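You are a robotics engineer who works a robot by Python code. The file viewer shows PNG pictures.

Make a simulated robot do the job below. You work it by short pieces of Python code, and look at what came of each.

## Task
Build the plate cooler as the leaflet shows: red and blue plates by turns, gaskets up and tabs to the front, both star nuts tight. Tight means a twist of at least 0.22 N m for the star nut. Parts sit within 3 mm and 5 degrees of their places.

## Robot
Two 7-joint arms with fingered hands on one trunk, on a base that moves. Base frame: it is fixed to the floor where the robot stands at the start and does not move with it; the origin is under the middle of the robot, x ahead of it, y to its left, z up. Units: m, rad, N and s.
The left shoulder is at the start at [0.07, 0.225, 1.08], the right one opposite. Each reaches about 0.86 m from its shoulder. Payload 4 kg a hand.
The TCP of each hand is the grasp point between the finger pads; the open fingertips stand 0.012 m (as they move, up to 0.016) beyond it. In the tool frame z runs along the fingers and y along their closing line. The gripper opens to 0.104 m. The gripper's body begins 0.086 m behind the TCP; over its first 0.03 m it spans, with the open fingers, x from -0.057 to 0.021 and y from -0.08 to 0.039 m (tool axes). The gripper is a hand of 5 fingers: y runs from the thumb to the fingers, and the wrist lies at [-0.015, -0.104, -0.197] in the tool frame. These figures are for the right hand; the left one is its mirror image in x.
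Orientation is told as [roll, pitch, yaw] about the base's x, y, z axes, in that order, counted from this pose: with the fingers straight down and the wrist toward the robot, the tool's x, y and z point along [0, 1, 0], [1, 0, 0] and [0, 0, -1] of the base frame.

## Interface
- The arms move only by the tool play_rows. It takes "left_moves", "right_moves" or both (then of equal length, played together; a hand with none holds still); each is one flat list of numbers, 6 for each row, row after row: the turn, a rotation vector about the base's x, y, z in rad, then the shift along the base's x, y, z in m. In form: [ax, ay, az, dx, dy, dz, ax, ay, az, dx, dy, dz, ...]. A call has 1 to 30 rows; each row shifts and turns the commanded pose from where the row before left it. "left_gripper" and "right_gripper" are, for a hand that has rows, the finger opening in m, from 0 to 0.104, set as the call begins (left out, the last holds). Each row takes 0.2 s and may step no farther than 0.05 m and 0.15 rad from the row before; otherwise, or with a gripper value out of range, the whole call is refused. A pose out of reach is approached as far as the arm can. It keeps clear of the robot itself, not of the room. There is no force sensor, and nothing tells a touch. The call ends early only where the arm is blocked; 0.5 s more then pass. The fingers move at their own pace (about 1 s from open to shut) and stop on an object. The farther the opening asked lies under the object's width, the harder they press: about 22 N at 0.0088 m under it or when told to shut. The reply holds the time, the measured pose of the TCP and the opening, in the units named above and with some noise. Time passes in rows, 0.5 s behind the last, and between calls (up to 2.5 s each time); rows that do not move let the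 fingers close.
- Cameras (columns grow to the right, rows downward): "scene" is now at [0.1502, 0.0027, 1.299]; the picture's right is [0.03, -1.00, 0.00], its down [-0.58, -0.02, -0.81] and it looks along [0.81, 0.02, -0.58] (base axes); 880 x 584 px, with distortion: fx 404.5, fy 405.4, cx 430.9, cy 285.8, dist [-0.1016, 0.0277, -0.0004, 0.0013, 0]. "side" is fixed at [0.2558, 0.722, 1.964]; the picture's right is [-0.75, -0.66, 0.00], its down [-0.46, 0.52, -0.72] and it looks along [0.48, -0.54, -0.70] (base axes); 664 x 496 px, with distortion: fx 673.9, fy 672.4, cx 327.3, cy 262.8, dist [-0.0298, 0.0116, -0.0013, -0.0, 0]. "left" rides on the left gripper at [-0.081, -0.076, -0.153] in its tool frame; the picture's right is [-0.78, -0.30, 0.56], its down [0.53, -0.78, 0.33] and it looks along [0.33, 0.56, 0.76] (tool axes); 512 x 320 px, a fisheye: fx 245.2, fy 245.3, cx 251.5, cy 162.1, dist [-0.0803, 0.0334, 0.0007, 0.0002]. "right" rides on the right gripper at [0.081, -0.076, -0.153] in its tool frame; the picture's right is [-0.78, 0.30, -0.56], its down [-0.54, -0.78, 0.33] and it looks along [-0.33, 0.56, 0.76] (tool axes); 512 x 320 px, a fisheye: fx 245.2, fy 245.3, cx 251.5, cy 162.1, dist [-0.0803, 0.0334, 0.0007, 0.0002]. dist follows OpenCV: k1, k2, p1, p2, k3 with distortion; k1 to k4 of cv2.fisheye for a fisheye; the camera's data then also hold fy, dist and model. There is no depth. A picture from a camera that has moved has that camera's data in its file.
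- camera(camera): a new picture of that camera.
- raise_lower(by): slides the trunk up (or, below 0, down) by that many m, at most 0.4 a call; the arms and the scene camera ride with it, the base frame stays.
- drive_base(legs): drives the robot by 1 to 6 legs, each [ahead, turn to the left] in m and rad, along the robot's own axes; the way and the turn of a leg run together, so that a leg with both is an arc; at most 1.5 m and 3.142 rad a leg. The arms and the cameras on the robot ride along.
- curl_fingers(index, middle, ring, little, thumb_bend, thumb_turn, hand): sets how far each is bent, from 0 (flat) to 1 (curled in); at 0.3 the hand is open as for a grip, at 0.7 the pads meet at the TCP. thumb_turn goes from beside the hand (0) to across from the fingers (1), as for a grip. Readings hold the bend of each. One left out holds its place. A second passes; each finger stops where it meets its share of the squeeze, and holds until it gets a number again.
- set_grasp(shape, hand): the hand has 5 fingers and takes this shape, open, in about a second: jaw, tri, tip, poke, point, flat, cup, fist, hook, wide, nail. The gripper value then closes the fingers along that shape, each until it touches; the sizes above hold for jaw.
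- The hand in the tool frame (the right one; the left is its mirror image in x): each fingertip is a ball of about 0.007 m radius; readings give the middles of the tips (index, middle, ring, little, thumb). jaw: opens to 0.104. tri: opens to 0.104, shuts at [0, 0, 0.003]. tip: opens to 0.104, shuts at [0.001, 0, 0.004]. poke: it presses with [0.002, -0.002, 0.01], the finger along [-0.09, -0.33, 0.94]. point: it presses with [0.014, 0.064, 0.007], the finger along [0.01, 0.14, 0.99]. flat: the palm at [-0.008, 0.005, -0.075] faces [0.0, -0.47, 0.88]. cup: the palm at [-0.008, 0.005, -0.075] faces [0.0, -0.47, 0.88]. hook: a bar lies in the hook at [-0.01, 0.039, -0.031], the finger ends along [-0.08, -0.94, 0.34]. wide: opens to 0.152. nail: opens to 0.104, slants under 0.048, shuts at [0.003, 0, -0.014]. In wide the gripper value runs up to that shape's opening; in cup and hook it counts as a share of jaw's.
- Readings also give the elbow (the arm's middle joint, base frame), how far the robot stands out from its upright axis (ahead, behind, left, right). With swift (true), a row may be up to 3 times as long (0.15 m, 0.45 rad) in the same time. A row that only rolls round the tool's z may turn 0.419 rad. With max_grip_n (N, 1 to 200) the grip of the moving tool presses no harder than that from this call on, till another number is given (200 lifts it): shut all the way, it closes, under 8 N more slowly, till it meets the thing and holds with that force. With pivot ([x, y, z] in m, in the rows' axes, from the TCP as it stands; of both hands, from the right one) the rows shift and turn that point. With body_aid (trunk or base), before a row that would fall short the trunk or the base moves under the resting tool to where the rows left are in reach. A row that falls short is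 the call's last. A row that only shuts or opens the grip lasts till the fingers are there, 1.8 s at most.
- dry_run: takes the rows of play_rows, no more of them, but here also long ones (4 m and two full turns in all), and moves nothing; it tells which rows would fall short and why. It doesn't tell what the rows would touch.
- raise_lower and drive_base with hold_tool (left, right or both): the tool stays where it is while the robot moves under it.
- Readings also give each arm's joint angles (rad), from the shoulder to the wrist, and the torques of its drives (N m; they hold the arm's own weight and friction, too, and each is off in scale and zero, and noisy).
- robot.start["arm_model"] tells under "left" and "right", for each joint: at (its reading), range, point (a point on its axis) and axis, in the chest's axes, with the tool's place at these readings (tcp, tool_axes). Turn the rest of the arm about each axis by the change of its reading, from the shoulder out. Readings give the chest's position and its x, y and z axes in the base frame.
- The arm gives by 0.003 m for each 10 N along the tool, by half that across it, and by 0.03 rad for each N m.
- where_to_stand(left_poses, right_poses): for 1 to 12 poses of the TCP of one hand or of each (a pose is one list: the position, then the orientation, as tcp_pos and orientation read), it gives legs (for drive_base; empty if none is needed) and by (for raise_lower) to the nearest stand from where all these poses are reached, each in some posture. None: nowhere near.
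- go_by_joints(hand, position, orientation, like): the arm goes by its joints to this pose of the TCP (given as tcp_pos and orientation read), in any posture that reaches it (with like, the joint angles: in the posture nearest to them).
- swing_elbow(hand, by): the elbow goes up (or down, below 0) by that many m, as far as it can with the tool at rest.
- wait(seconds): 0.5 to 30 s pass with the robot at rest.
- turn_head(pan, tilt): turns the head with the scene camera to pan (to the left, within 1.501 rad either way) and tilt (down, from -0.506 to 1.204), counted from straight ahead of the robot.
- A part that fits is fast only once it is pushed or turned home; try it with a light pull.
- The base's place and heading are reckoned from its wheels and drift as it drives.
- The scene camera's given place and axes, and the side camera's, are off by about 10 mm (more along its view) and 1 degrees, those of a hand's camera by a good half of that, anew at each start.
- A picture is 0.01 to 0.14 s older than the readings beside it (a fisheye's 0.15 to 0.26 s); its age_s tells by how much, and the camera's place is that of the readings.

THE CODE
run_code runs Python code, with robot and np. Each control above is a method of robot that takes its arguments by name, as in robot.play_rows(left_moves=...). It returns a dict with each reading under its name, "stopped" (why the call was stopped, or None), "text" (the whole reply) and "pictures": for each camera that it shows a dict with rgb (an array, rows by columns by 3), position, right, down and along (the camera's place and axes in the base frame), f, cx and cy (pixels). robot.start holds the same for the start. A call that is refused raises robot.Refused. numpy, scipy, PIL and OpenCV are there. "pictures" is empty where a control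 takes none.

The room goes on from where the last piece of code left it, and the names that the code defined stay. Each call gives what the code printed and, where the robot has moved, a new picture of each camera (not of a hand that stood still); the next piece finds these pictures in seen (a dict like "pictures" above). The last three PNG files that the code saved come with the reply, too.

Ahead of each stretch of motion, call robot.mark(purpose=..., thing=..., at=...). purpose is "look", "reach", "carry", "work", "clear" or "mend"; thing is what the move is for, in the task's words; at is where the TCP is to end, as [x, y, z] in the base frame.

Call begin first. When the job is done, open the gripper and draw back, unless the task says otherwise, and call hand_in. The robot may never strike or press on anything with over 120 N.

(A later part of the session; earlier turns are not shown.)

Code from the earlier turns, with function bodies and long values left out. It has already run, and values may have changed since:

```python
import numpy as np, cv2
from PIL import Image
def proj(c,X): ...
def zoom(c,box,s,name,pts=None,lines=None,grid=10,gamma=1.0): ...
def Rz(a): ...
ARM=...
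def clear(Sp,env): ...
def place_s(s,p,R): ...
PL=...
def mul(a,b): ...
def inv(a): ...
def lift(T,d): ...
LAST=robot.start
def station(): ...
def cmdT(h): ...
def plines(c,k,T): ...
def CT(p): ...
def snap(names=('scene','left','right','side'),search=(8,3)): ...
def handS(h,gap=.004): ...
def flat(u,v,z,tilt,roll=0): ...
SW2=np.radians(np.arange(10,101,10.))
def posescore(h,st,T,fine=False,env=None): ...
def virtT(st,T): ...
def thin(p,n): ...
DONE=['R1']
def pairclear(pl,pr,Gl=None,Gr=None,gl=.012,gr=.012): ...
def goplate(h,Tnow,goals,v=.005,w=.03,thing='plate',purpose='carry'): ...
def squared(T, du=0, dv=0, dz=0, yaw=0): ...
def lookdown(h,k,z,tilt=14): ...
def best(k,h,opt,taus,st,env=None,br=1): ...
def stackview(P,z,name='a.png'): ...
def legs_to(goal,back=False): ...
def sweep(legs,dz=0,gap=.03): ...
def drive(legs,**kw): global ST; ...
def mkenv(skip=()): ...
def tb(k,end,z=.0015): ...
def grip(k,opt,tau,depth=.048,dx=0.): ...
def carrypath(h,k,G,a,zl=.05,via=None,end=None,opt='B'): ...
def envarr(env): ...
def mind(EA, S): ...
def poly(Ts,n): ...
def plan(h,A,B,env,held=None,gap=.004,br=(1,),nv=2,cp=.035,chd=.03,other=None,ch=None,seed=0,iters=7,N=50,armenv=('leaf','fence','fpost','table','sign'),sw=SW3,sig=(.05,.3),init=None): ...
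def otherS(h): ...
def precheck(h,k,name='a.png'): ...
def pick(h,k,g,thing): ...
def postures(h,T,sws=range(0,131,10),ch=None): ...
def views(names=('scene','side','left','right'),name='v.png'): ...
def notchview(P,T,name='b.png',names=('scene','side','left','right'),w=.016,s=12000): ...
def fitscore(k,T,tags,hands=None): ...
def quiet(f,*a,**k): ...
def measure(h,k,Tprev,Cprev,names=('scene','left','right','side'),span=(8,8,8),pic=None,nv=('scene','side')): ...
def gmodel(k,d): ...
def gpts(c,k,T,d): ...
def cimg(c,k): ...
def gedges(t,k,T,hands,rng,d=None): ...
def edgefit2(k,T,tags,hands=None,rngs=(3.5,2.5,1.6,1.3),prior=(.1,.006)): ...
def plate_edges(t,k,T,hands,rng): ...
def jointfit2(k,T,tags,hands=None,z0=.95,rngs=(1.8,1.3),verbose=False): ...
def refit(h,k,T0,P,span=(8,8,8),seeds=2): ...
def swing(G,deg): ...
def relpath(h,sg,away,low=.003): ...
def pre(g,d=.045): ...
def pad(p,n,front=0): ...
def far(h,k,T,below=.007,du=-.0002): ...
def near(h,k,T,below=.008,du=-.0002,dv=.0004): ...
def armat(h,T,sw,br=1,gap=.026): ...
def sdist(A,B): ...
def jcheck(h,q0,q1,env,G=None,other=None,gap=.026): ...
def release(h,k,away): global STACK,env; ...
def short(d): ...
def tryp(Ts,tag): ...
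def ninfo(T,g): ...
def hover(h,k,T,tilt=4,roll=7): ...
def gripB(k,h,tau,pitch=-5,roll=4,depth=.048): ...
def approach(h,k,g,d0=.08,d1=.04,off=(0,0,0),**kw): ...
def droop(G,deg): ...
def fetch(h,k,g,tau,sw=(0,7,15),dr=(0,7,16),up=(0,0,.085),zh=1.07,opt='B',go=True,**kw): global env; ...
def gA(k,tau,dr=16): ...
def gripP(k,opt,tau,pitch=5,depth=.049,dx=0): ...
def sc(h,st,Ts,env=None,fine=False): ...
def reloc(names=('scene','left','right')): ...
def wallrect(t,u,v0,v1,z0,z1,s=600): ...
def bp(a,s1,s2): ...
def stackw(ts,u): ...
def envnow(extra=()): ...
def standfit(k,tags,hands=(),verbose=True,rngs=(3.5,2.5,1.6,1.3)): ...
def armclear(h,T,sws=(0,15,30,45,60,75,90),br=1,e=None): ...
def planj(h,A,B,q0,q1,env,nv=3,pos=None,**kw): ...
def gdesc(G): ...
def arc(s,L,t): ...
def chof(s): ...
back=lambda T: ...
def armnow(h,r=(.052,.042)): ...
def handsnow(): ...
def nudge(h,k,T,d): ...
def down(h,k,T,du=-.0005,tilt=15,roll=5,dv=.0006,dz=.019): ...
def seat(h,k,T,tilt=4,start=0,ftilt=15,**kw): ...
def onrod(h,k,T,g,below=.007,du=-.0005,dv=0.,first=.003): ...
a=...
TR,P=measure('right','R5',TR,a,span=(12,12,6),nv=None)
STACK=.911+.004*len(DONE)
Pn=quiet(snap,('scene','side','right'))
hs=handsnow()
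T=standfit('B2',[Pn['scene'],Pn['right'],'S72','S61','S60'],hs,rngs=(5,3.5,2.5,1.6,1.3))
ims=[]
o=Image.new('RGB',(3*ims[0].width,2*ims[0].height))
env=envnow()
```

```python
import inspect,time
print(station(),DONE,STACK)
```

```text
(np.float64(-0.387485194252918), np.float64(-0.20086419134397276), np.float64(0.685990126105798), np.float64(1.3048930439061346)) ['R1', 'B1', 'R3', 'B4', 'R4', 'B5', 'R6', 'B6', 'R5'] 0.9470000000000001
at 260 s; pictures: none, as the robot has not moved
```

```python
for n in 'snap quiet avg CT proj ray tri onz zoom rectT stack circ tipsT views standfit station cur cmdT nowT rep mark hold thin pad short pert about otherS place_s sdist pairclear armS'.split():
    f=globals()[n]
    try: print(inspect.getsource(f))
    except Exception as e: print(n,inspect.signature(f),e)
from PIL import Image
for n in ('scene','side'):
    r=robot.camera(camera=n);Image.fromarray(r['pictures'][n]['rgb']).save(f'v_{n}.png')
```

```text
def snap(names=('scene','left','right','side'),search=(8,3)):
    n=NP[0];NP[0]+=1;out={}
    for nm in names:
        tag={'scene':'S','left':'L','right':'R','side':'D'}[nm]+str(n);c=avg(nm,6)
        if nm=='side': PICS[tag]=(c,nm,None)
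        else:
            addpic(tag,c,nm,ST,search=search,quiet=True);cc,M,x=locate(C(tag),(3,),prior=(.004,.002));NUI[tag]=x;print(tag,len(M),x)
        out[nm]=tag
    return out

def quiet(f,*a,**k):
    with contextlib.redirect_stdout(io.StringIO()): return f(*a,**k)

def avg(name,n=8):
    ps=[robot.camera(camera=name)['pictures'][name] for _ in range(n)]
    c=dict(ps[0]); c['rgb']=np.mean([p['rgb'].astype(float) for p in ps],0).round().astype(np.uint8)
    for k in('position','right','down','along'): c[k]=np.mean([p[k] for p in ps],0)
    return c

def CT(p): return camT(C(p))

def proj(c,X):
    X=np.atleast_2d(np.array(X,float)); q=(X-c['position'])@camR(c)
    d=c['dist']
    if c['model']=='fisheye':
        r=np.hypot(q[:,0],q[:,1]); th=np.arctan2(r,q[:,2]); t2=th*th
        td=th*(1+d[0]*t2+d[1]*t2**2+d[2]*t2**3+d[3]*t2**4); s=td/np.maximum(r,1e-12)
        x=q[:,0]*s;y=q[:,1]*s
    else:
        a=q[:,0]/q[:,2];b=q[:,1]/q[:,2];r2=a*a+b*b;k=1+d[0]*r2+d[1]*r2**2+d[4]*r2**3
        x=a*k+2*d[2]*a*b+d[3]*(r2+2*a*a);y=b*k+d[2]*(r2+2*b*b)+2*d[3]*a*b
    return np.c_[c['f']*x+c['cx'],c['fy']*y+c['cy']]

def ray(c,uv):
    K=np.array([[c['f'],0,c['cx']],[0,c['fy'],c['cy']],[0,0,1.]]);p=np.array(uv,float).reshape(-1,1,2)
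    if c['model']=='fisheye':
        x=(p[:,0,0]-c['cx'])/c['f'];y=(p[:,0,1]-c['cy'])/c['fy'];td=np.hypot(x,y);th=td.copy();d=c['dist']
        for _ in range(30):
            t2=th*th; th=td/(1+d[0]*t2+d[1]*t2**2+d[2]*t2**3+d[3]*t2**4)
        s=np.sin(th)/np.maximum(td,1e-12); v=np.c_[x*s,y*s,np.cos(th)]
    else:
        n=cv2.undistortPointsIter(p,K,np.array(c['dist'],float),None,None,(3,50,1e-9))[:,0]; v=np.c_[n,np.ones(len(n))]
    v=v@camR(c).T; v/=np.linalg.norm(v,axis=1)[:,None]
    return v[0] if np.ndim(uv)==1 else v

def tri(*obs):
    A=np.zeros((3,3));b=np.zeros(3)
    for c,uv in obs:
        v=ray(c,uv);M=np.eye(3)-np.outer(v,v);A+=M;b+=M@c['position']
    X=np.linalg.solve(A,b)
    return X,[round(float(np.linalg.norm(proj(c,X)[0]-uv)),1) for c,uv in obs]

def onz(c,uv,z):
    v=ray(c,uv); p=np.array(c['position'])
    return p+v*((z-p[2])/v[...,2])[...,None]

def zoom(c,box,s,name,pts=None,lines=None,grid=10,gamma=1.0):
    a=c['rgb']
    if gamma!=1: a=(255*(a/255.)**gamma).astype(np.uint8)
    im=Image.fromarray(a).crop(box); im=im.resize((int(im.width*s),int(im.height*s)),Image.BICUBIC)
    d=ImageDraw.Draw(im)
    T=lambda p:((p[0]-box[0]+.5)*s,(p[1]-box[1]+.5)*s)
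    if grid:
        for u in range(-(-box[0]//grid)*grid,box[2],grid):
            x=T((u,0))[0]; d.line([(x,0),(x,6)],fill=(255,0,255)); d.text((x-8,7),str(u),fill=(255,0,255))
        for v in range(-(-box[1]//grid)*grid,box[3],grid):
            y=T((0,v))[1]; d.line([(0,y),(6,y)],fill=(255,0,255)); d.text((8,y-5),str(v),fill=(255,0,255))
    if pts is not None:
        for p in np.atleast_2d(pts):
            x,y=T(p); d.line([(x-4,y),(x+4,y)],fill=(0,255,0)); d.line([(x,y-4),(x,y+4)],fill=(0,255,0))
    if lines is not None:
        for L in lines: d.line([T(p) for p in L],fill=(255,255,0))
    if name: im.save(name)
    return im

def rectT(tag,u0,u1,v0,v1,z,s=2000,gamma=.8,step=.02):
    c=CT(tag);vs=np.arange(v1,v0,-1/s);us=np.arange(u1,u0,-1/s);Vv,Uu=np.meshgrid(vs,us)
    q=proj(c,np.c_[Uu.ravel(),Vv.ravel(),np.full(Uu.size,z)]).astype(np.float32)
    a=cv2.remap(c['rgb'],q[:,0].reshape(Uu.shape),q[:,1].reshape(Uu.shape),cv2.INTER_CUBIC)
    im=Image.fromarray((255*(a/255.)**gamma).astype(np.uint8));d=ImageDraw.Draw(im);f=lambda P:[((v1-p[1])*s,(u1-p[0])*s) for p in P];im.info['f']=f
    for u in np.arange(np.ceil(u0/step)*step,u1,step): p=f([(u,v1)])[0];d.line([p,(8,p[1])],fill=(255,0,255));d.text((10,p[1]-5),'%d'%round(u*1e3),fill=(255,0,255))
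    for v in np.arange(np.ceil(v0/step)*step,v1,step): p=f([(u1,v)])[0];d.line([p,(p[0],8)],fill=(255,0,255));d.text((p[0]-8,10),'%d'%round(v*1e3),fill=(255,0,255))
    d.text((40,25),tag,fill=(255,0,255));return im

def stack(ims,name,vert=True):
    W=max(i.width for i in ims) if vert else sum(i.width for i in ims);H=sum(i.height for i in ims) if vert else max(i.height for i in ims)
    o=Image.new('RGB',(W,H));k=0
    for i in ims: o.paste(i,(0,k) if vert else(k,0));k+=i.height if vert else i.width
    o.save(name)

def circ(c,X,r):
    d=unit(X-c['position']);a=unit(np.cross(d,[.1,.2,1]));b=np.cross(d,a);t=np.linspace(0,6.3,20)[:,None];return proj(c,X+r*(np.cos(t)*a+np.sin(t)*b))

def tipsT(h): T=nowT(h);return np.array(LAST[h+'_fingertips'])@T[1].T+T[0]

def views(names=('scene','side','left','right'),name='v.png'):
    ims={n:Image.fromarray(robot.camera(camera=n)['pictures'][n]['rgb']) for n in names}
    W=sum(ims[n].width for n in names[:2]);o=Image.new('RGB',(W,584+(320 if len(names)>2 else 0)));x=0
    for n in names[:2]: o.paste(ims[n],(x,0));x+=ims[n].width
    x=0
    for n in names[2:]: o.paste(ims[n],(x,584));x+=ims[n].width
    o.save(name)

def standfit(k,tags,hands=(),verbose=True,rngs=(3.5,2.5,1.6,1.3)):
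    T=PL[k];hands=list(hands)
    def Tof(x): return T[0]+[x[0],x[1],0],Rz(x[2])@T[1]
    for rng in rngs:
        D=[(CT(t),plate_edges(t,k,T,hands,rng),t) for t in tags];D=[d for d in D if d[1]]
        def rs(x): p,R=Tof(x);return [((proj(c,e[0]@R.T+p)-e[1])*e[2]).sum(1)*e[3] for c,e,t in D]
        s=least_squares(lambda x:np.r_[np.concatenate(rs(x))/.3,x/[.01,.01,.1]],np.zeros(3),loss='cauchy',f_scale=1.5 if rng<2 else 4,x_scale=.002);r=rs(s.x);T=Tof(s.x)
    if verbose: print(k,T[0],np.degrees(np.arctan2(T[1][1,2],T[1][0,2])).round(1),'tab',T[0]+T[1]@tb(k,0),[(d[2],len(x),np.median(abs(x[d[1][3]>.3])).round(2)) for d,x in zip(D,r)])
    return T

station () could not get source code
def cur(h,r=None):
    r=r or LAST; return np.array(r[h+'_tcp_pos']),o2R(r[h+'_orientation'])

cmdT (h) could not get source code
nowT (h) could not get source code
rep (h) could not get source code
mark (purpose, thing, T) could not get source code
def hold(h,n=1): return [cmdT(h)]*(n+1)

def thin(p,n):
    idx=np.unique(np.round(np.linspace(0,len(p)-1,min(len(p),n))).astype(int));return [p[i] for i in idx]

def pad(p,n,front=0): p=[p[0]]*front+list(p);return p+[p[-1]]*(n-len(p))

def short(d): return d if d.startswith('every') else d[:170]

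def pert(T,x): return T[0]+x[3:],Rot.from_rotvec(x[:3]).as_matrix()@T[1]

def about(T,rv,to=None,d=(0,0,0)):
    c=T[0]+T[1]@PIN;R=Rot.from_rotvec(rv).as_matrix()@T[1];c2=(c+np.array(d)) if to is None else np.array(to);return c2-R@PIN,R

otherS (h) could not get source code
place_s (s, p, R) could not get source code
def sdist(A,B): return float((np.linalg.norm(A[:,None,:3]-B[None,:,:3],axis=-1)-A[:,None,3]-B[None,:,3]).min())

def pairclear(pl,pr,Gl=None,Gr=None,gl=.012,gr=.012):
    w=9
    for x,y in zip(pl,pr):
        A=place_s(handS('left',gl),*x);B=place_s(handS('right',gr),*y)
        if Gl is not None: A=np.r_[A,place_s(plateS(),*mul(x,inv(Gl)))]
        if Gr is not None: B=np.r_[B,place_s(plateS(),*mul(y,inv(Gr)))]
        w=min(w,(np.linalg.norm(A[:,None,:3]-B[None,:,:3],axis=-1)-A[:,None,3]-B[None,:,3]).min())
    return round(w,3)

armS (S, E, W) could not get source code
at 260 s; pictures: v_scene.png, v_side.png
```

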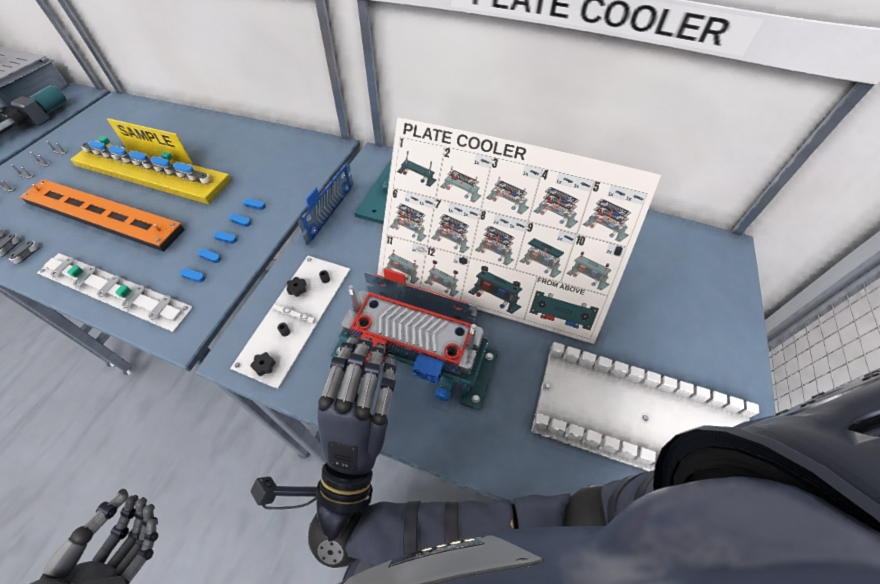

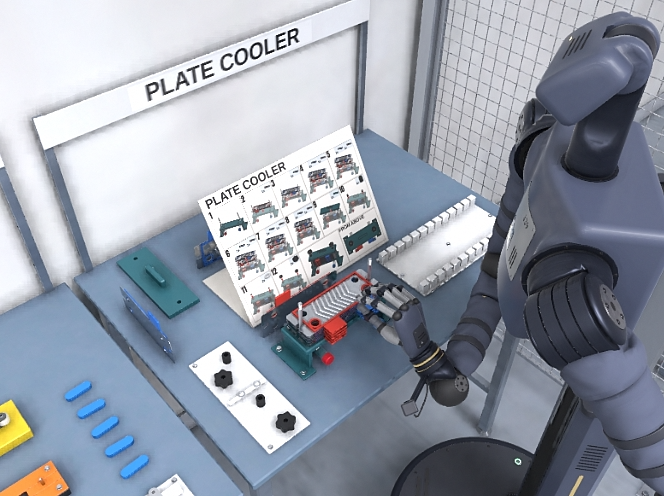

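```python
import itertools
print({k:LAST[k] for k in LAST if 'stand' in k or 'out' in k})
print(SW2)
env=envnow()
def layT(G,sg): return [mul(flat(0,0,z,t,6*sg),G) for z,t in((1.07,4),(.975,15))]
t0=time.time()
G=gripB('B2','right',-40);g=mul(PL['B2'],G)
print(g, sc('right',station(),[g]),time.time()-t0)
def legok(s): return min(np.hypot(s[0]+.145,s[1]-v) for v in(.308,.45,-.565))>.315 and s[0]<-.36
STS=[(u,v,th,z) for u in(-.37,-.41,-.45,-.5,-.55) for v in np.arange(-.2,.56,.06) for th in np.arange(-.9,1.21,.15) for z in(1.25,1.31,1.37,1.43) if legok((u,v))]
print(len(STS))
t0=time.time()
for s in STS[:200]: posescore('right',s,g)
print(time.time()-t0)
```

```text
{"right joints allow a turn about the tool's z of": [0.349, -1.396], 'stands out': [0.383, 0.27, 0.515, 0.308]}
[0.1745 0.3491 0.5236 0.6981 0.8727 1.0472 1.2217 1.3963 1.5708 1.7453]
(array([0.2085, 0.3069, 0.9322]), array([[-0.7592,  0.1241,  0.639 ],
       [ 0.0808,  0.992 , -0.0966],
       [-0.6459, -0.0218, -0.7631]])) [-1. -1.] 0.0019125938415527344
2700
0.29041242599487305
at 260 s; pictures: none, as the robot has not moved
```

```python
t0=time.time()
CAND={}
def addc(k,h,opt,tau,pitch):
    sg=1 if k[0]=='R' else -1
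    G=gripB(k,h,tau,pitch) if opt=='B' else gripP(k,opt,tau,pitch)
    g=mul(PL[k],G);Gl=droop(grip(k,opt,np.radians(tau+(7*sg if opt=='B' else 0)),.047),7 if opt=='B' else 14)
    CAND[(k,h,opt,tau,pitch)]=([g,lift(g,[0,0,.085])],layT(Gl,sg))
addc('B2','right','B',-40,-5);addc('B2','left','B',40,-5);addc('B2','left','A',0,5);addc('B2','right','A',0,5)
addc('R2','left','B',40,5);addc('R2','left','B',20,5);addc('R2','left','A',0,5);addc('R2','right','A',0,5)
for tau in(-30,0,30):
    addc('B3','left','A',tau,5);addc('B3','right','A',tau,5)
addc('B3','right','B',-55,-10)
SCO={}
for key,(gs,ls) in CAND.items():
    h=key[1];a=np.full((len(STS),2),-1.);b=a.copy()
    for i,s in enumerate(STS):
        a[i]=sc(h,s,gs[:1])
        if a[i].max()>.05: a[i]=sc(h,s,gs)
    for i,s in enumerate(STS):
        b[i]=sc(h,s,ls[:1])
        if b[i].max()>.05: b[i]=sc(h,s,ls)
    SCO[key]=(a,b);m=np.minimum(a.max(1),b.max(1));j=np.argsort(-m)[:3]
    print(key,'grasp',(a.max(1)>.1).sum(),'lay',(b.max(1)>.1).sum(),'both',(m>.1).sum(),[(np.round(STS[i],2).tolist(),a[i].round(2).tolist(),b[i].round(2).tolist()) for i in j[:2]],round(time.time()-t0))
    if time.time()-t0>200: break
```

```text
('B2', 'right', 'B', -40, -5) grasp 1160 lay 1527 both 440 [([-0.5, 0.46, -0.15, 1.25], [0.79, 0.79], [0.82, 0.64]), ([-0.55, 0.46, 0.0, 1.25], [0.72, 0.72], [0.72, 0.62])] 37
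('B2', 'left', 'B', 40, -5) grasp 38 lay 1126 both 0 [([-0.41, 0.1, -0.75, 1.43], [0.1, 0.1], [0.05, 0.05]), ([-0.45, 0.16, -0.75, 1.31], [0.03, 0.03], [0.03, 0.08])] 58
('B2', 'left', 'A', 0, 5) grasp 468 lay 1381 both 294 [([-0.55, 0.16, -0.9, 1.25], [0.51, 0.5], [0.47, 0.47]), ([-0.55, 0.22, -0.9, 1.25], [0.69, 0.58], [0.45, 0.45])] 85
('B2', 'right', 'A', 0, 5) grasp 146 lay 1814 both 81 [([-0.55, 0.4, 1.05, 1.37], [0.25, 0.25], [0.35, 0.2]), ([-0.55, 0.46, 0.75, 1.37], [0.25, 0.25], [0.35, 0.24])] 113
('R2', 'left', 'B', 40, 5) grasp 609 lay 1419 both 65 [([-0.5, 0.4, -0.9, 1.25], [0.49, 0.47], [0.12, 0.31]), ([-0.45, 0.22, -0.6, 1.43], [0.28, 0.12], [-0.01, 0.28])] 144
('R2', 'left', 'B', 20, 5) grasp 640 lay 1173 both 57 [([-0.5, 0.22, -0.9, 1.43], [0.35, 0.35], [0.18, 0.27]), ([-0.5, 0.28, -0.9, 1.37], [0.44, 0.44], [0.11, 0.26])] 174
('R2', 'left', 'A', 0, 5) grasp 1420 lay 1527 both 1251 [([-0.55, -0.2, 0.15, 1.31], [0.43, 0.99], [0.81, 0.55]), ([-0.41, -0.2, 0.45, 1.37], [0.16, 0.8], [0.8, 0.44])] 218
at 260 s; pictures: none, as the robot has not moved
```

```python
t0=time.time()
print(PL['B3'],PL['R2'],PL['B2'])
ST2=[(u,v,th,z) for u in(-.37,-.41,-.46) for v in np.arange(-.32,.62,.08) for th in np.arange(-1.5,1.51,.25) for z in(1.25,1.34,1.43) if legok((u,v))]
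print(len(ST2))
for h in('right','left'):
  for opt,taus,pitches in(('A',(-50,-25,0,25,50),(5,-10)),('B',(-55,),(-10,))):
    for tau in taus:
      for pitch in pitches:
        G=gripP('B3',opt,tau,pitch);g=mul(PL['B3'],G);W=g[0]+g[1]@np.array([-.015 if h=='right' else .015,-.104,-.197])
        sgn=1 if h=='left' else -1
        ok=[s for s in ST2 if np.linalg.norm(W-(np.array([s[0],s[1],s[3]])+Rz(s[2])@ARM[h]['pt'][1]))<.645]
        a=np.array([sc(h,s,[g]) for s in ok]) if ok else np.zeros((0,2))
        j=np.argsort(-a.max(1))[:2] if len(a) else []
        print(h,opt,tau,pitch,W.round(3),len(ok),(a.max(1)>.05).sum() if len(a) else 0,[(np.round(ok[i],2).tolist(),a[i].round(2).tolist()) for i in j])
print(time.time()-t0)
```

```text
(array([0.356, 0.01 , 0.882]), array([[ 0.,  0., -1.],
       [-1.,  0., -0.],
       [ 0.,  1., -0.]])) (array([0.089, 0.023, 0.882]), array([[0., 0., 1.],
       [1., 0., 0.],
       [0., 1., 0.]])) (array([0.2553, 0.3065, 0.882 ]), array([[ 0.9999,  0.    , -0.0148],
       [-0.0148,  0.    , -0.9999],
       [ 0.    ,  1.    ,  0.    ]]))
936
right A -50 5 [0.475 0.21  1.042] 0 0 []
right A -50 -10 [0.421 0.229 1.057] 9 1 [([-0.37, 0.08, 1.5, 1.34], [0.07, 0.07]), ([-0.41, 0.08, 1.5, 1.25], [0.02, 0.02])]
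right A -25 5 [0.475 0.149 1.097] 3 0 [([-0.37, 0.08, 1.5, 1.25], [-0.08, -0.08]), ([-0.37, 0.08, 1.25, 1.25], [-0.09, -0.09])]
right A -25 -10 [0.421 0.159 1.119] 26 20 [([-0.37, 0.0, 1.5, 1.34], [0.26, 0.26]), ([-0.37, 0.08, 1.25, 1.34], [0.26, 0.26])]
right A 0 5 [0.475 0.07  1.121] 8 0 [([-0.37, 0.0, 1.25, 1.25], [0.03, 0.03]), ([-0.37, 0.08, 1.25, 1.25], [0.02, 0.02])]
right A 0 -10 [0.421 0.07  1.146] 50 46 [([-0.37, 0.0, 1.25, 1.34], [0.46, 0.39]), ([-0.37, 0.08, 1.25, 1.34], [0.44, 0.32])]
right A 25 5 [ 0.475 -0.012  1.11 ] 9 4 [([-0.37, -0.08, 1.25, 1.25], [0.14, 0.08]), ([-0.37, 0.0, 1.25, 1.25], [0.1, 0.01])]
right A 25 -10 [ 0.421 -0.022  1.132] 67 53 [([-0.37, -0.08, 1.0, 1.25], [0.56, 0.38]), ([-0.37, -0.08, 1.25, 1.34], [0.54, 0.26])]
right A 50 5 [ 0.475 -0.081  1.065] 6 1 [([-0.37, -0.08, 1.25, 1.25], [0.06, 0.01]), ([-0.37, -0.16, 1.25, 1.25], [-1.0, -1.0])]
right A 50 -10 [ 0.421 -0.1    1.08 ] 51 41 [([-0.37, -0.16, 1.25, 1.25], [0.69, 0.21]), ([-0.37, -0.08, 1.0, 1.25], [0.61, 0.16])]
right B -55 -10 [0.288 0.222 1.066] 142 135 [([-0.46, 0.4, 0.75, 1.25], [0.21, 0.73]), ([-0.46, 0.4, 1.0, 1.25], [0.1, 0.73])]
left A -50 5 [0.475 0.191 1.065] 0 0 []
left A -50 -10 [0.421 0.21  1.08 ] 17 13 [([-0.37, 0.08, -1.0, 1.25], [0.48, 0.03]), ([-0.37, 0.08, -0.75, 1.25], [0.37, 0.02])]
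left A -25 5 [0.475 0.122 1.11 ] 5 2 [([-0.37, 0.08, -1.25, 1.25], [0.07, -0.03]), ([-0.37, 0.08, -1.0, 1.25], [0.06, -0.01])]
left A -25 -10 [0.421 0.132 1.132] 50 36 [([-0.37, 0.08, -1.0, 1.34], [0.48, 0.16]), ([-0.37, 0.08, -1.25, 1.25], [0.48, 0.22])]
left A 0 5 [0.475 0.04  1.121] 8 0 [([-0.37, 0.08, -1.25, 1.25], [0.03, 0.03]), ([-0.37, 0.0, -1.25, 1.25], [0.01, 0.01])]
left A 0 -10 [0.421 0.04  1.146] 71 61 [([-0.37, 0.08, -1.25, 1.34], [0.46, 0.38]), ([-0.37, 0.08, -1.0, 1.34], [0.43, 0.4])]
left A 25 5 [ 0.475 -0.039  1.097] 10 0 [([-0.37, -0.16, -1.25, 1.25], [-0.02, -0.04]), ([-0.37, -0.16, -1.0, 1.25], [-0.06, -0.06])]
left A 25 -10 [ 0.421 -0.049  1.119] 67 53 [([-0.37, -0.16, -1.25, 1.34], [0.31, 0.25]), ([-0.37, -0.08, -1.25, 1.34], [0.29, 0.29])]
left A 50 5 [ 0.475 -0.1    1.042] 1 0 [([-0.37, -0.08, -1.25, 1.25], [-1.0, -1.0])]
left A 50 -10 [ 0.421 -0.119  1.057] 40 18 [([-0.37, -0.16, -1.25, 1.34], [0.19, 0.19]), ([-0.37, -0.32, -1.25, 1.25], [0.18, 0.13])]
left B -55 -10 [0.288 0.239 1.042] 169 156 [([-0.37, 0.08, -0.5, 1.25], [0.38, 1.2]), ([-0.41, 0.08, -0.75, 1.25], [0.24, 1.17])]
3.5207529067993164
at 260 s; pictures: none, as the robot has not moved
```

```python
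t0=time.time()
print(list(env.keys()))
eB3=envnow(['B3','B2']);eA={k:v for k,v in eB3.items() if k in('leaf','fence','fpost','table','sign','wall')}
for tau in(-40,-45,-50,-55,-60):
    o=[]
    for pitch in(-15,-10,-5,0):
        g=mul(PL['B3'],gripB('B3','right',tau,pitch))
        c=min((clear(place_s(handS('right',gp),*T),eB3) for gp,T in((.026,g),(.026,pre(g,.04)),(.004,lift(g,[0,0,.03])))),key=lambda x:x[0]);o.append((pitch,round(c[0]*1e3),c[1]))
    print(tau,o)
```

```text
['table', 'wall', 'fence', 'sign', 'postR', 'postL', 'leaf', 'stand', 'rodL', 'rodR', 'nozL', 'nozR', 'tray', 'rack', 'pp', 'nbr', 'R2', 'R2t', 'B2', 'B2t', 'B3', 'B3t', 'fpost', 'stack', 'tabR', 'tabB', 'fpost2']
-40 [(-15, 18, 'leaf'), (-10, 6, 'leaf'), (-5, -3, 'leaf'), (0, -12, 'leaf')]
-45 [(-15, 28, 'leaf'), (-10, 18, 'leaf'), (-5, 8, 'leaf'), (0, -2, 'leaf')]
-50 [(-15, 38, 'leaf'), (-10, 28, 'leaf'), (-5, 18, 'leaf'), (0, 9, 'leaf')]
-55 [(-15, 48, 'leaf'), (-10, 38, 'leaf'), (-5, 28, 'leaf'), (0, 19, 'leaf')]
-60 [(-15, 35, 'pp'), (-10, 33, 'pp'), (-5, 31, 'pp'), (0, 28, 'leaf')]
at 260 s; pictures: none, as the robot has not moved
```

```python
t0=time.time()
gB2=mul(PL['B2'],gripB('B2','right',-42));gB3=mul(PL['B3'],gripB('B3','right',-50,-7))
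lB2=layT(droop(grip('B2','B',np.radians(-49),.047),7),-1);lB3=layT(droop(grip('B3','B',np.radians(-57),.047),7),-1)
ST3=[(u,v,th,z) for u in(-.38,-.42,-.46,-.5,-.54) for v in np.arange(.04,.6,.06) for th in np.arange(-.6,1.21,.15) for z in(1.22,1.27,1.32,1.38) if legok((u,v))]
print(len(ST3));R3=[]
for s in ST3:
    a=sc('right',s,[gB3])
    if a.max()<.15: continue
    l=sc('right',s,lB3)
    b=sc('right',s,[gB2]);l2=sc('right',s,lB2) if l.max()>0 else l
    R3.append((s,a,l,b,l2))
print(len(R3),time.time()-t0)
R3.sort(key=lambda r:-min(x[1] for x in r[1:]))
for r in R3[:15]: print(np.round(r[0],2),[x.round(2).tolist() for x in r[1:]])
```

```text
1716
356 8.750836372375488
[-0.46  0.28  0.6   1.32] [[0.2, 0.39], [0.25, 0.25], [0.2, 0.71], [0.26, 0.26]]
[-0.46  0.28  0.45  1.27] [[0.19, 0.3], [0.25, 0.25], [0.24, 0.72], [0.24, 0.24]]
[-0.46  0.4   0.3   1.22] [[0.22, 0.26], [0.24, 0.22], [0.57, 0.69], [0.23, 0.23]]
[-0.46  0.34  0.3   1.22] [[0.21, 0.22], [0.23, 0.23], [0.43, 0.71], [0.25, 0.25]]
[-0.46  0.34  0.45  1.27] [[0.18, 0.39], [0.21, 0.21], [0.37, 0.67], [0.23, 0.23]]
[-0.46  0.46  0.3   1.22] [[0.23, 0.23], [0.31, 0.28], [0.69, 0.69], [0.23, 0.21]]
[-0.5   0.22  0.75  1.27] [[0.25, 0.33], [0.21, 0.21], [0.22, 0.71], [0.22, 0.22]]
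[-0.5   0.28  0.75  1.32] [[0.21, 0.21], [0.24, 0.24], [0.32, 0.76], [0.25, 0.25]]
[-0.46  0.28  0.6   1.27] [[0.2, 0.62], [0.21, 0.21], [0.24, 0.61], [0.21, 0.21]]
[-0.5   0.34  0.6   1.27] [[0.22, 0.22], [0.2, 0.2], [0.47, 0.72], [0.2, 0.2]]
[-0.46  0.34  0.6   1.32] [[0.15, 0.45], [0.2, 0.2], [0.36, 0.67], [0.25, 0.25]]
[-0.46  0.22  0.6   1.32] [[0.27, 0.27], [0.25, 0.25], [0.07, 0.78], [0.19, 0.19]]
[-0.5   0.28  0.75  1.27] [[0.24, 0.43], [0.19, 0.19], [0.35, 0.66], [0.2, 0.2]]
[-0.5   0.34  0.75  1.32] [[0.2, 0.23], [0.19, 0.19], [0.49, 0.74], [0.23, 0.23]]
[-0.46  0.4   0.45  1.32] [[0.15, 0.19], [0.2, 0.2], [0.52, 0.76], [0.27, 0.27]]
at 260 s; pictures: none, as the robot has not moved
```

```python
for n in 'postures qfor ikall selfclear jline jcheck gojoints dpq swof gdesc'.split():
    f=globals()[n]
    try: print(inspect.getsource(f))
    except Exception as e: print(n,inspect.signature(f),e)
print(ARM['right']['pt'][1],ARM['right'].keys(),ARM['right'].get('rng'))
eR2=envnow(['R2'])
for h in('right','left'):
  for opt in 'AB':
    for tau in(-40,-20,0,20,40):
        o=[]
        for pitch in(-10,-5,0,5,10):
            g=mul(PL['R2'],gripP('R2',opt,tau,pitch))
            c=min((clear(place_s(handS(h,gp),*T),eR2) for gp,T in((.026,g),(.026,pre(g,.04)),(.004,lift(g,[0,0,.03])))),key=lambda x:x[0]);o.append((pitch,round(c[0]*1e3),c[1]))
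        print(h,opt,tau,o)
```

```text
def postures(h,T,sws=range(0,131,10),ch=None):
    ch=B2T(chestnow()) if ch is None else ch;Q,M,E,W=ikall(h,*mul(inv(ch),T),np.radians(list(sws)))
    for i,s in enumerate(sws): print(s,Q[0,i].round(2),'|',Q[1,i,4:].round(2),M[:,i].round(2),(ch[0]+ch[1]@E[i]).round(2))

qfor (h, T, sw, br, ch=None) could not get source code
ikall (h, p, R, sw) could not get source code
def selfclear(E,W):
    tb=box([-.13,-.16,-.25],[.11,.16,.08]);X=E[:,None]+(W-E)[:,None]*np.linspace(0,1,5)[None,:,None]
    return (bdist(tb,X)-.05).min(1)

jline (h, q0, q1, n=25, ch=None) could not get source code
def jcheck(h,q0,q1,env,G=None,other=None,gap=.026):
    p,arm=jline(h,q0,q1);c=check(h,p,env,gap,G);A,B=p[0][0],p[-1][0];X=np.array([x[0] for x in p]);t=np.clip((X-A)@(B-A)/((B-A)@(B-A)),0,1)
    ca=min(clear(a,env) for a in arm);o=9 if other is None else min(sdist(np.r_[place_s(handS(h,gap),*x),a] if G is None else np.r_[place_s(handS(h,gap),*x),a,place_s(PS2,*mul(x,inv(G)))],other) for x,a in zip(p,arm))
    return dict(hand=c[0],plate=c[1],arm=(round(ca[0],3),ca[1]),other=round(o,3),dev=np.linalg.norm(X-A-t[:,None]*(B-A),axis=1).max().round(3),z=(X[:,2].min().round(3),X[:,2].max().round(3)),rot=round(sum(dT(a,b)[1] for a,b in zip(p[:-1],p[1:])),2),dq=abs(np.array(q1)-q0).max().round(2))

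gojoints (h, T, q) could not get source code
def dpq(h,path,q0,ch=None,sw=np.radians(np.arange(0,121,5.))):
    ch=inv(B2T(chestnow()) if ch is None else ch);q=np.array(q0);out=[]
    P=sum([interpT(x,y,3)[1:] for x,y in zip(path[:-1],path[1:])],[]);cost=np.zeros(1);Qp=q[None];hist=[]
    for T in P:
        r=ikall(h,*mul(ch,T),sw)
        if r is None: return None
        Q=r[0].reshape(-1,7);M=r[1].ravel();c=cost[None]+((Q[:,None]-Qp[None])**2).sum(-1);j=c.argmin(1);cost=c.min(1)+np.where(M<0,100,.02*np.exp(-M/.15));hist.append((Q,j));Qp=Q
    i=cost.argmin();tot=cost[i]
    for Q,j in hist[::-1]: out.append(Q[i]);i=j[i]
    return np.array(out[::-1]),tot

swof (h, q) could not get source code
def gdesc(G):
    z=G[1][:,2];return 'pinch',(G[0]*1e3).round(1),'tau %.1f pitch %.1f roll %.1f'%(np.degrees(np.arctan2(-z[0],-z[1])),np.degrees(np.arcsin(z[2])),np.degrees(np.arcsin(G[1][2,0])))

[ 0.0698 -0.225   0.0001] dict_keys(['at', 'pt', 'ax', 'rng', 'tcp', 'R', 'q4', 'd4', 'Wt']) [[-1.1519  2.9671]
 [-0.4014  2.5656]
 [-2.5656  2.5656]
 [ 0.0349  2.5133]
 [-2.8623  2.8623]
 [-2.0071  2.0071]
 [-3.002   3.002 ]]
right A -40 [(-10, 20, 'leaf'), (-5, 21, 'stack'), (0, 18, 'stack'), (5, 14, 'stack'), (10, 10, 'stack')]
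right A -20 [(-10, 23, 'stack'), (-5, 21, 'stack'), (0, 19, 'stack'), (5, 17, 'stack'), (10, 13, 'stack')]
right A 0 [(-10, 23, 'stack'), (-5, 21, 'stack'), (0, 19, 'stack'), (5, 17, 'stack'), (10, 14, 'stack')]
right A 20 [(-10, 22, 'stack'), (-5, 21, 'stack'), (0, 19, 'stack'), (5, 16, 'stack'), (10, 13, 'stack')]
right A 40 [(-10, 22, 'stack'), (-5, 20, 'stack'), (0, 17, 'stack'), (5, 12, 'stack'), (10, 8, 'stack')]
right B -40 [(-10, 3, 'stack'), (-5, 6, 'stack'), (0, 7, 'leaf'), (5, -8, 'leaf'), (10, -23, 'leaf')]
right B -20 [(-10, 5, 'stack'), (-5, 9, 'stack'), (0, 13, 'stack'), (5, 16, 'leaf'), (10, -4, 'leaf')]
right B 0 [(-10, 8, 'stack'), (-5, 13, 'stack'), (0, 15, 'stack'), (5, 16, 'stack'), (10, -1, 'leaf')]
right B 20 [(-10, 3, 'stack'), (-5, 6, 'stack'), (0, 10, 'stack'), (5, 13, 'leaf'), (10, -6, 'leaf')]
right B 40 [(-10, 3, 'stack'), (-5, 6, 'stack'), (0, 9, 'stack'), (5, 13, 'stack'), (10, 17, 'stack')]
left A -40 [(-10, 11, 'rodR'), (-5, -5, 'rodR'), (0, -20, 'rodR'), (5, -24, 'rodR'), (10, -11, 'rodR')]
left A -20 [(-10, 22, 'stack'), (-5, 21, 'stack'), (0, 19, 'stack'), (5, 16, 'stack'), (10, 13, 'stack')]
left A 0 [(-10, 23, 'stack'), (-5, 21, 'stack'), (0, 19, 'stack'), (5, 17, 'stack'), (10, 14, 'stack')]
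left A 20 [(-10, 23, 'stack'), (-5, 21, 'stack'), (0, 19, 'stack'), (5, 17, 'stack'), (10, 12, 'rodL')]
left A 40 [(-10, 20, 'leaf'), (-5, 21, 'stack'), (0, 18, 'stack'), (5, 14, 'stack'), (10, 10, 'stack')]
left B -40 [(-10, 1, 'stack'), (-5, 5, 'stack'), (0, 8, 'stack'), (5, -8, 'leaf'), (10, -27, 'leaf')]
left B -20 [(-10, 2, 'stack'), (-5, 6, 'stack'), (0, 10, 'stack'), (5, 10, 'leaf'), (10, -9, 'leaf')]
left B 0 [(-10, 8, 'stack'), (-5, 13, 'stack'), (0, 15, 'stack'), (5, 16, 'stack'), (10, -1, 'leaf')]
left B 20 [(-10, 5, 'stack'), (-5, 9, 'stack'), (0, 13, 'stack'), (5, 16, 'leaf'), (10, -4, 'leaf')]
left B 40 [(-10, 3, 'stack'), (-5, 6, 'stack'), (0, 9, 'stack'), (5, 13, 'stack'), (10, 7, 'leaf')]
at 260 s; pictures: none, as the robot has not moved
```

```python
print(gdesc(mul(inv(flat(0,0,STACK+.015,15)),cmdT('right'))))
for s in[(-.46,.28,.6,1.3),(-.46,.22,.6,1.32),(-.46,.22,.6,1.27),(-.46,.34,.45,1.27),(-.46,.4,.3,1.22),(-.5,.28,.75,1.3)]:
    print(s)
    for h in('right','left'):
      o=[]
      for tau in(-30,-15,0,15,30):
        g=mul(PL['R2'],gripP('R2','A',tau,0));Gl=droop(grip('R2','A',np.radians(tau),.047),12)
        ls=[mul(flat(0,0,z,t,6),Gl) for z,t in((1.07,10),(.975,18))]
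        o.append((tau,sc(h,s,[g,lift(g,[0,0,.1])],eA).round(2).tolist(),sc(h,s,ls,eA).round(2).tolist()))
      print('  ',h,o)
s=(-.46,.28,.6,1.3)
for nm,T in(('gB2',gB2),('lB2',lB2[0]),('lB2',lB2[1]),('gB3',gB3),('lB3',lB3[0]),('lB3',lB3[1])):
    print(nm);postures('right',T,range(10,111,20),chof(s))
```

```text
('pinch', array([ 24.9, 114.1,  46.3]), 'tau -10.8 pitch 15.9 roll -0.3')
(-0.46, 0.28, 0.6, 1.3)
   right [(-30, [0.27, 0.34], [0.08, -0.08]), (-15, [0.23, 0.23], [0.03, -0.1]), (0, [0.16, 0.16], [0.03, -0.02]), (15, [0.07, 0.13], [0.07, 0.07]), (30, [0.02, 0.14], [0.19, 0.19])]
   left [(-30, [-1.0, -1.0], [-1.0, -1.0]), (-15, [-1.0, -1.0], [-1.0, -1.0]), (0, [-1.0, -1.0], [-1.0, -1.0]), (15, [-1.0, -1.0], [-0.31, -0.31]), (30, [-1.0, -1.0], [-0.13, -0.13])]
(-0.46, 0.22, 0.6, 1.32)
   right [(-30, [0.27, 0.27], [0.13, -0.05]), (-15, [0.18, 0.18], [0.06, 0.0]), (0, [0.05, 0.14], [0.12, 0.12]), (15, [0.06, 0.15], [0.22, 0.22]), (30, [0.06, 0.18], [0.3, 0.3])]
   left [(-30, [-1.0, -1.0], [-1.0, -1.0]), (-15, [-1.0, -1.0], [-1.0, -1.0]), (0, [-1.0, -1.0], [-0.29, -0.29]), (15, [-0.45, -0.45], [-0.05, -0.05]), (30, [-0.26, -0.26], [0.05, 0.05])]
(-0.46, 0.22, 0.6, 1.27)
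   right [(-30, [0.21, 0.21], [0.08, -0.07]), (-15, [0.14, 0.14], [0.01, -0.07]), (0, [0.1, 0.1], [0.05, 0.05]), (15, [0.11, 0.11], [0.17, 0.17]), (30, [0.14, 0.14], [0.14, 0.14])]
   left [(-30, [-1.0, -1.0], [-1.0, -1.0]), (-15, [-1.0, -1.0], [-0.49, -0.49]), (0, [-1.0, -1.0], [-0.18, -0.18]), (15, [-0.38, -0.38], [-0.06, -0.06]), (30, [-0.22, -0.22], [0.11, 0.11])]
(-0.46, 0.34, 0.45, 1.27)
   right [(-30, [0.3, 0.45], [0.2, 0.06]), (-15, [0.34, 0.34], [0.15, -0.03]), (0, [0.26, 0.26], [0.09, -0.03]), (15, [0.18, 0.2], [0.11, 0.11]), (30, [0.09, 0.19], [0.19, 0.19])]
   left [(-30, [-1.0, -1.0], [-1.0, -1.0]), (-15, [-1.0, -1.0], [-1.0, -1.0]), (0, [-1.0, -1.0], [-1.0, -1.0]), (15, [-1.0, -1.0], [-0.48, -0.48]), (30, [-1.0, -1.0], [-0.24, -0.24])]
(-0.46, 0.4, 0.3, 1.22)
   right [(-30, [0.15, 0.6], [0.46, 0.16]), (-15, [0.48, 0.49], [0.3, 0.12]), (0, [0.4, 0.4], [0.18, -0.05]), (15, [0.33, 0.33], [0.16, 0.12]), (30, [0.16, 0.28], [0.11, 0.11])]
   left [(-30, [-1.0, -1.0], [-1.0, -1.0]), (-15, [-1.0, -1.0], [-1.0, -1.0]), (0, [-1.0, -1.0], [-1.0, -1.0]), (15, [-1.0, -1.0], [-1.0, -1.0]), (30, [-1.0, -1.0], [-0.33, -0.33])]
(-0.5, 0.28, 0.75, 1.3)
   right [(-30, [0.26, 0.46], [0.1, -0.05]), (-15, [0.27, 0.34], [0.06, -0.06]), (0, [0.25, 0.26], [0.01, -0.02]), (15, [0.11, 0.21], [0.03, 0.03]), (30, [0.04, 0.21], [0.17, 0.17])]
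   left [(-30, [-1.0, -1.0], [-1.0, -1.0]), (-15, [-1.0, -1.0], [-1.0, -1.0]), (0, [-1.0, -1.0], [-1.0, -1.0]), (15, [-1.0, -1.0], [-1.0, -1.0]), (30, [-1.0, -1.0], [-0.4, -0.4])]
gB2
10 [ 0.09  0.26  0.18  1.85 -2.68  1.07  1.91] | [ 0.46 -1.07 -1.23] [0.18 0.66] [-0.18  0.09  0.99]
30 [ 0.07  0.53 -0.03  1.85 -2.65  0.94  2.22] | [ 0.5  -0.94 -0.93] [0.22 0.67] [-0.15  0.02  1.02]
50 [ 0.12  0.8  -0.29  1.85 -2.66  0.8   2.55] | [ 0.48 -0.8  -0.6 ] [0.2  0.67] [-0.1  -0.03  1.07]
70 [ 0.33  1.04 -0.67  1.85 -2.74  0.68  2.93] | [ 0.4  -0.68 -0.21] [0.07 0.67] [-0.06 -0.06  1.14]
90 [ 0.85  1.18 -1.36  1.85 -2.92  0.59 -2.89] | [ 0.22 -0.59  0.25] [-0.05  0.67] [-0.02 -0.05  1.21]
110 [ 1.51  1.13 -2.2   1.85  3.12  0.56 -2.36] | [-0.02 -0.56  0.78] [-0.26  0.37] [ 0.02 -0.02  1.28]
lB2
10 [-0.47  0.1   1.73  2.12 -1.53  1.97 -1.08] | [ 1.61 -1.97  2.06] [0.04 0.04] [-0.37  0.    1.01]
30 [-0.76  0.08  1.57  2.12 -1.38  1.66 -1.12] | [ 1.76 -1.66  2.02] [0.35 0.35] [-0.44 -0.03  1.06]
50 [-1.06  0.11  1.41  2.12 -1.22  1.35 -1.2 ] | [ 1.92 -1.35  1.94] [0.09 0.09] [-0.48 -0.07  1.14]
70 [-1.35  0.18  1.26  2.12 -1.01  1.07 -1.35] | [ 2.13 -1.07  1.79] [-0.2 -0.2] [-0.49 -0.11  1.22]
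90 [ 1.51  2.86 -2.    2.12 -0.71  0.83 -1.6 ] | [ 2.43 -0.83  1.55] [-0.29 -0.29] [-0.47 -0.13  1.31]
110 [ 1.23  2.72 -2.09  2.12 -0.26  0.69 -2.  ] | [ 2.88 -0.69  1.14] [-0.16 -0.16] [-0.42 -0.15  1.39]
lB2
10 [-0.44  0.05  1.59  2.02 -1.77  1.97 -1.16] | [ 1.38 -1.97  1.99] [0.04 0.04] [-0.37  0.02  1.  ]
30 [-0.73  0.07  1.41  2.02 -1.58  1.67 -1.12] | [ 1.56 -1.67  2.02] [0.34 0.34] [-0.43 -0.02  1.05]
50 [-1.01  0.14  1.24  2.02 -1.41  1.37 -1.15] | [ 1.73 -1.37  2.  ] [0.15 0.15] [-0.46 -0.07  1.12]
70 [-1.27  0.25  1.09  2.02 -1.21  1.07 -1.23] | [ 1.94 -1.07  1.91] [-0.12 -0.12] [-0.47 -0.12  1.2 ]
90 [ 1.61  2.74 -2.17  2.02 -0.92  0.81 -1.41] | [ 2.22 -0.81  1.73] [-0.17 -0.17] [-0.44 -0.15  1.28]
110 [ 1.35  2.57 -2.25  2.02 -0.48  0.61 -1.77] | [ 2.67 -0.61  1.37] [-0. -0.] [-0.39 -0.17  1.35]
gB3
10 [ 0.7   0.43  0.07  0.83  2.44  1.28 -2.91] | [-0.7  -1.28  0.23] [0.09 0.73] [-0.03  0.14  1.08]
30 [ 0.71  0.57 -0.26  0.83  2.72  1.36 -2.79] | [-0.42 -1.36  0.35] [0.14 0.65] [-0.01  0.1   1.1 ]
50 [ 0.78  0.69 -0.62  0.83  3.01  1.4  -2.65] | [-0.13 -1.4   0.5 ] [-0.15  0.61] [0.   0.08 1.13]
70 [ 0.92  0.78 -1.04  0.83 -2.98  1.39 -2.5 ] | [ 0.17 -1.39  0.64] [-0.11  0.61] [0.02 0.07 1.16]
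90 [ 1.11  0.82 -1.49  0.83 -2.69  1.35 -2.36] | [ 0.45 -1.35  0.78] [0.18 0.66] [0.03 0.07 1.2 ]
110 [ 1.31  0.8  -1.96  0.83 -2.4   1.27 -2.23] | [ 0.74 -1.27  0.91] [0.46 0.61] [0.04 0.08 1.23]
lB3
10 [-0.48  0.18  1.7   2.04 -1.5   2.04 -1.15] | [ 1.65 -2.04  1.99] [-0.03 -0.03] [-0.35 -0.02  1.02]
30 [-0.77  0.17  1.55  2.04 -1.34  1.74 -1.2 ] | [ 1.8  -1.74  1.94] [0.27 0.27] [-0.42 -0.05  1.07]
50 [-1.06  0.19  1.4   2.04 -1.17  1.45 -1.29] | [ 1.97 -1.45  1.85] [0.09 0.09] [-0.46 -0.09  1.14]
70 [-1.35  0.26  1.27  2.04 -0.96  1.18 -1.44] | [ 2.18 -1.18  1.7 ] [-0.2 -0.2] [-0.47 -0.12  1.22]
90 [ 1.51  2.78 -1.98  2.04 -0.68  0.96 -1.68] | [ 2.46 -0.96  1.46] [-0.21 -0.21] [-0.45 -0.15  1.31]
110 [ 1.23  2.65 -2.06  2.04 -0.29  0.81 -2.03] | [ 2.86 -0.81  1.11] [-0.09 -0.09] [-0.4  -0.16  1.39]
lB3
10 [-0.44  0.12  1.57  1.93 -1.73  2.05 -1.23] | [ 1.41 -2.05  1.91] [-0.04 -0.04] [-0.36  0.    1.01]
30 [-0.72  0.15  1.39  1.93 -1.54  1.76 -1.21] | [ 1.6  -1.76  1.93] [0.25 0.25] [-0.41 -0.04  1.06]
50 [-1.    0.22  1.23  1.93 -1.35  1.46 -1.25] | [ 1.79 -1.46  1.89] [0.16 0.16] [-0.44 -0.09  1.12]
70 [-1.26  0.33  1.09  1.93 -1.14  1.18 -1.34] | [ 2.   -1.18  1.8 ] [-0.11 -0.11] [-0.44 -0.13  1.2 ]
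90 [ 1.62  2.67 -2.16  1.93 -0.86  0.94 -1.53] | [ 2.28 -0.94  1.61] [-0.1 -0.1] [-0.42 -0.16  1.27]
110 [ 1.36  2.5  -2.23  1.93 -0.46  0.75 -1.84] | [ 2.68 -0.75  1.3 ] [0.06 0.06] [-0.37 -0.18  1.34]
at 260 s; pictures: none, as the robot has not moved
```

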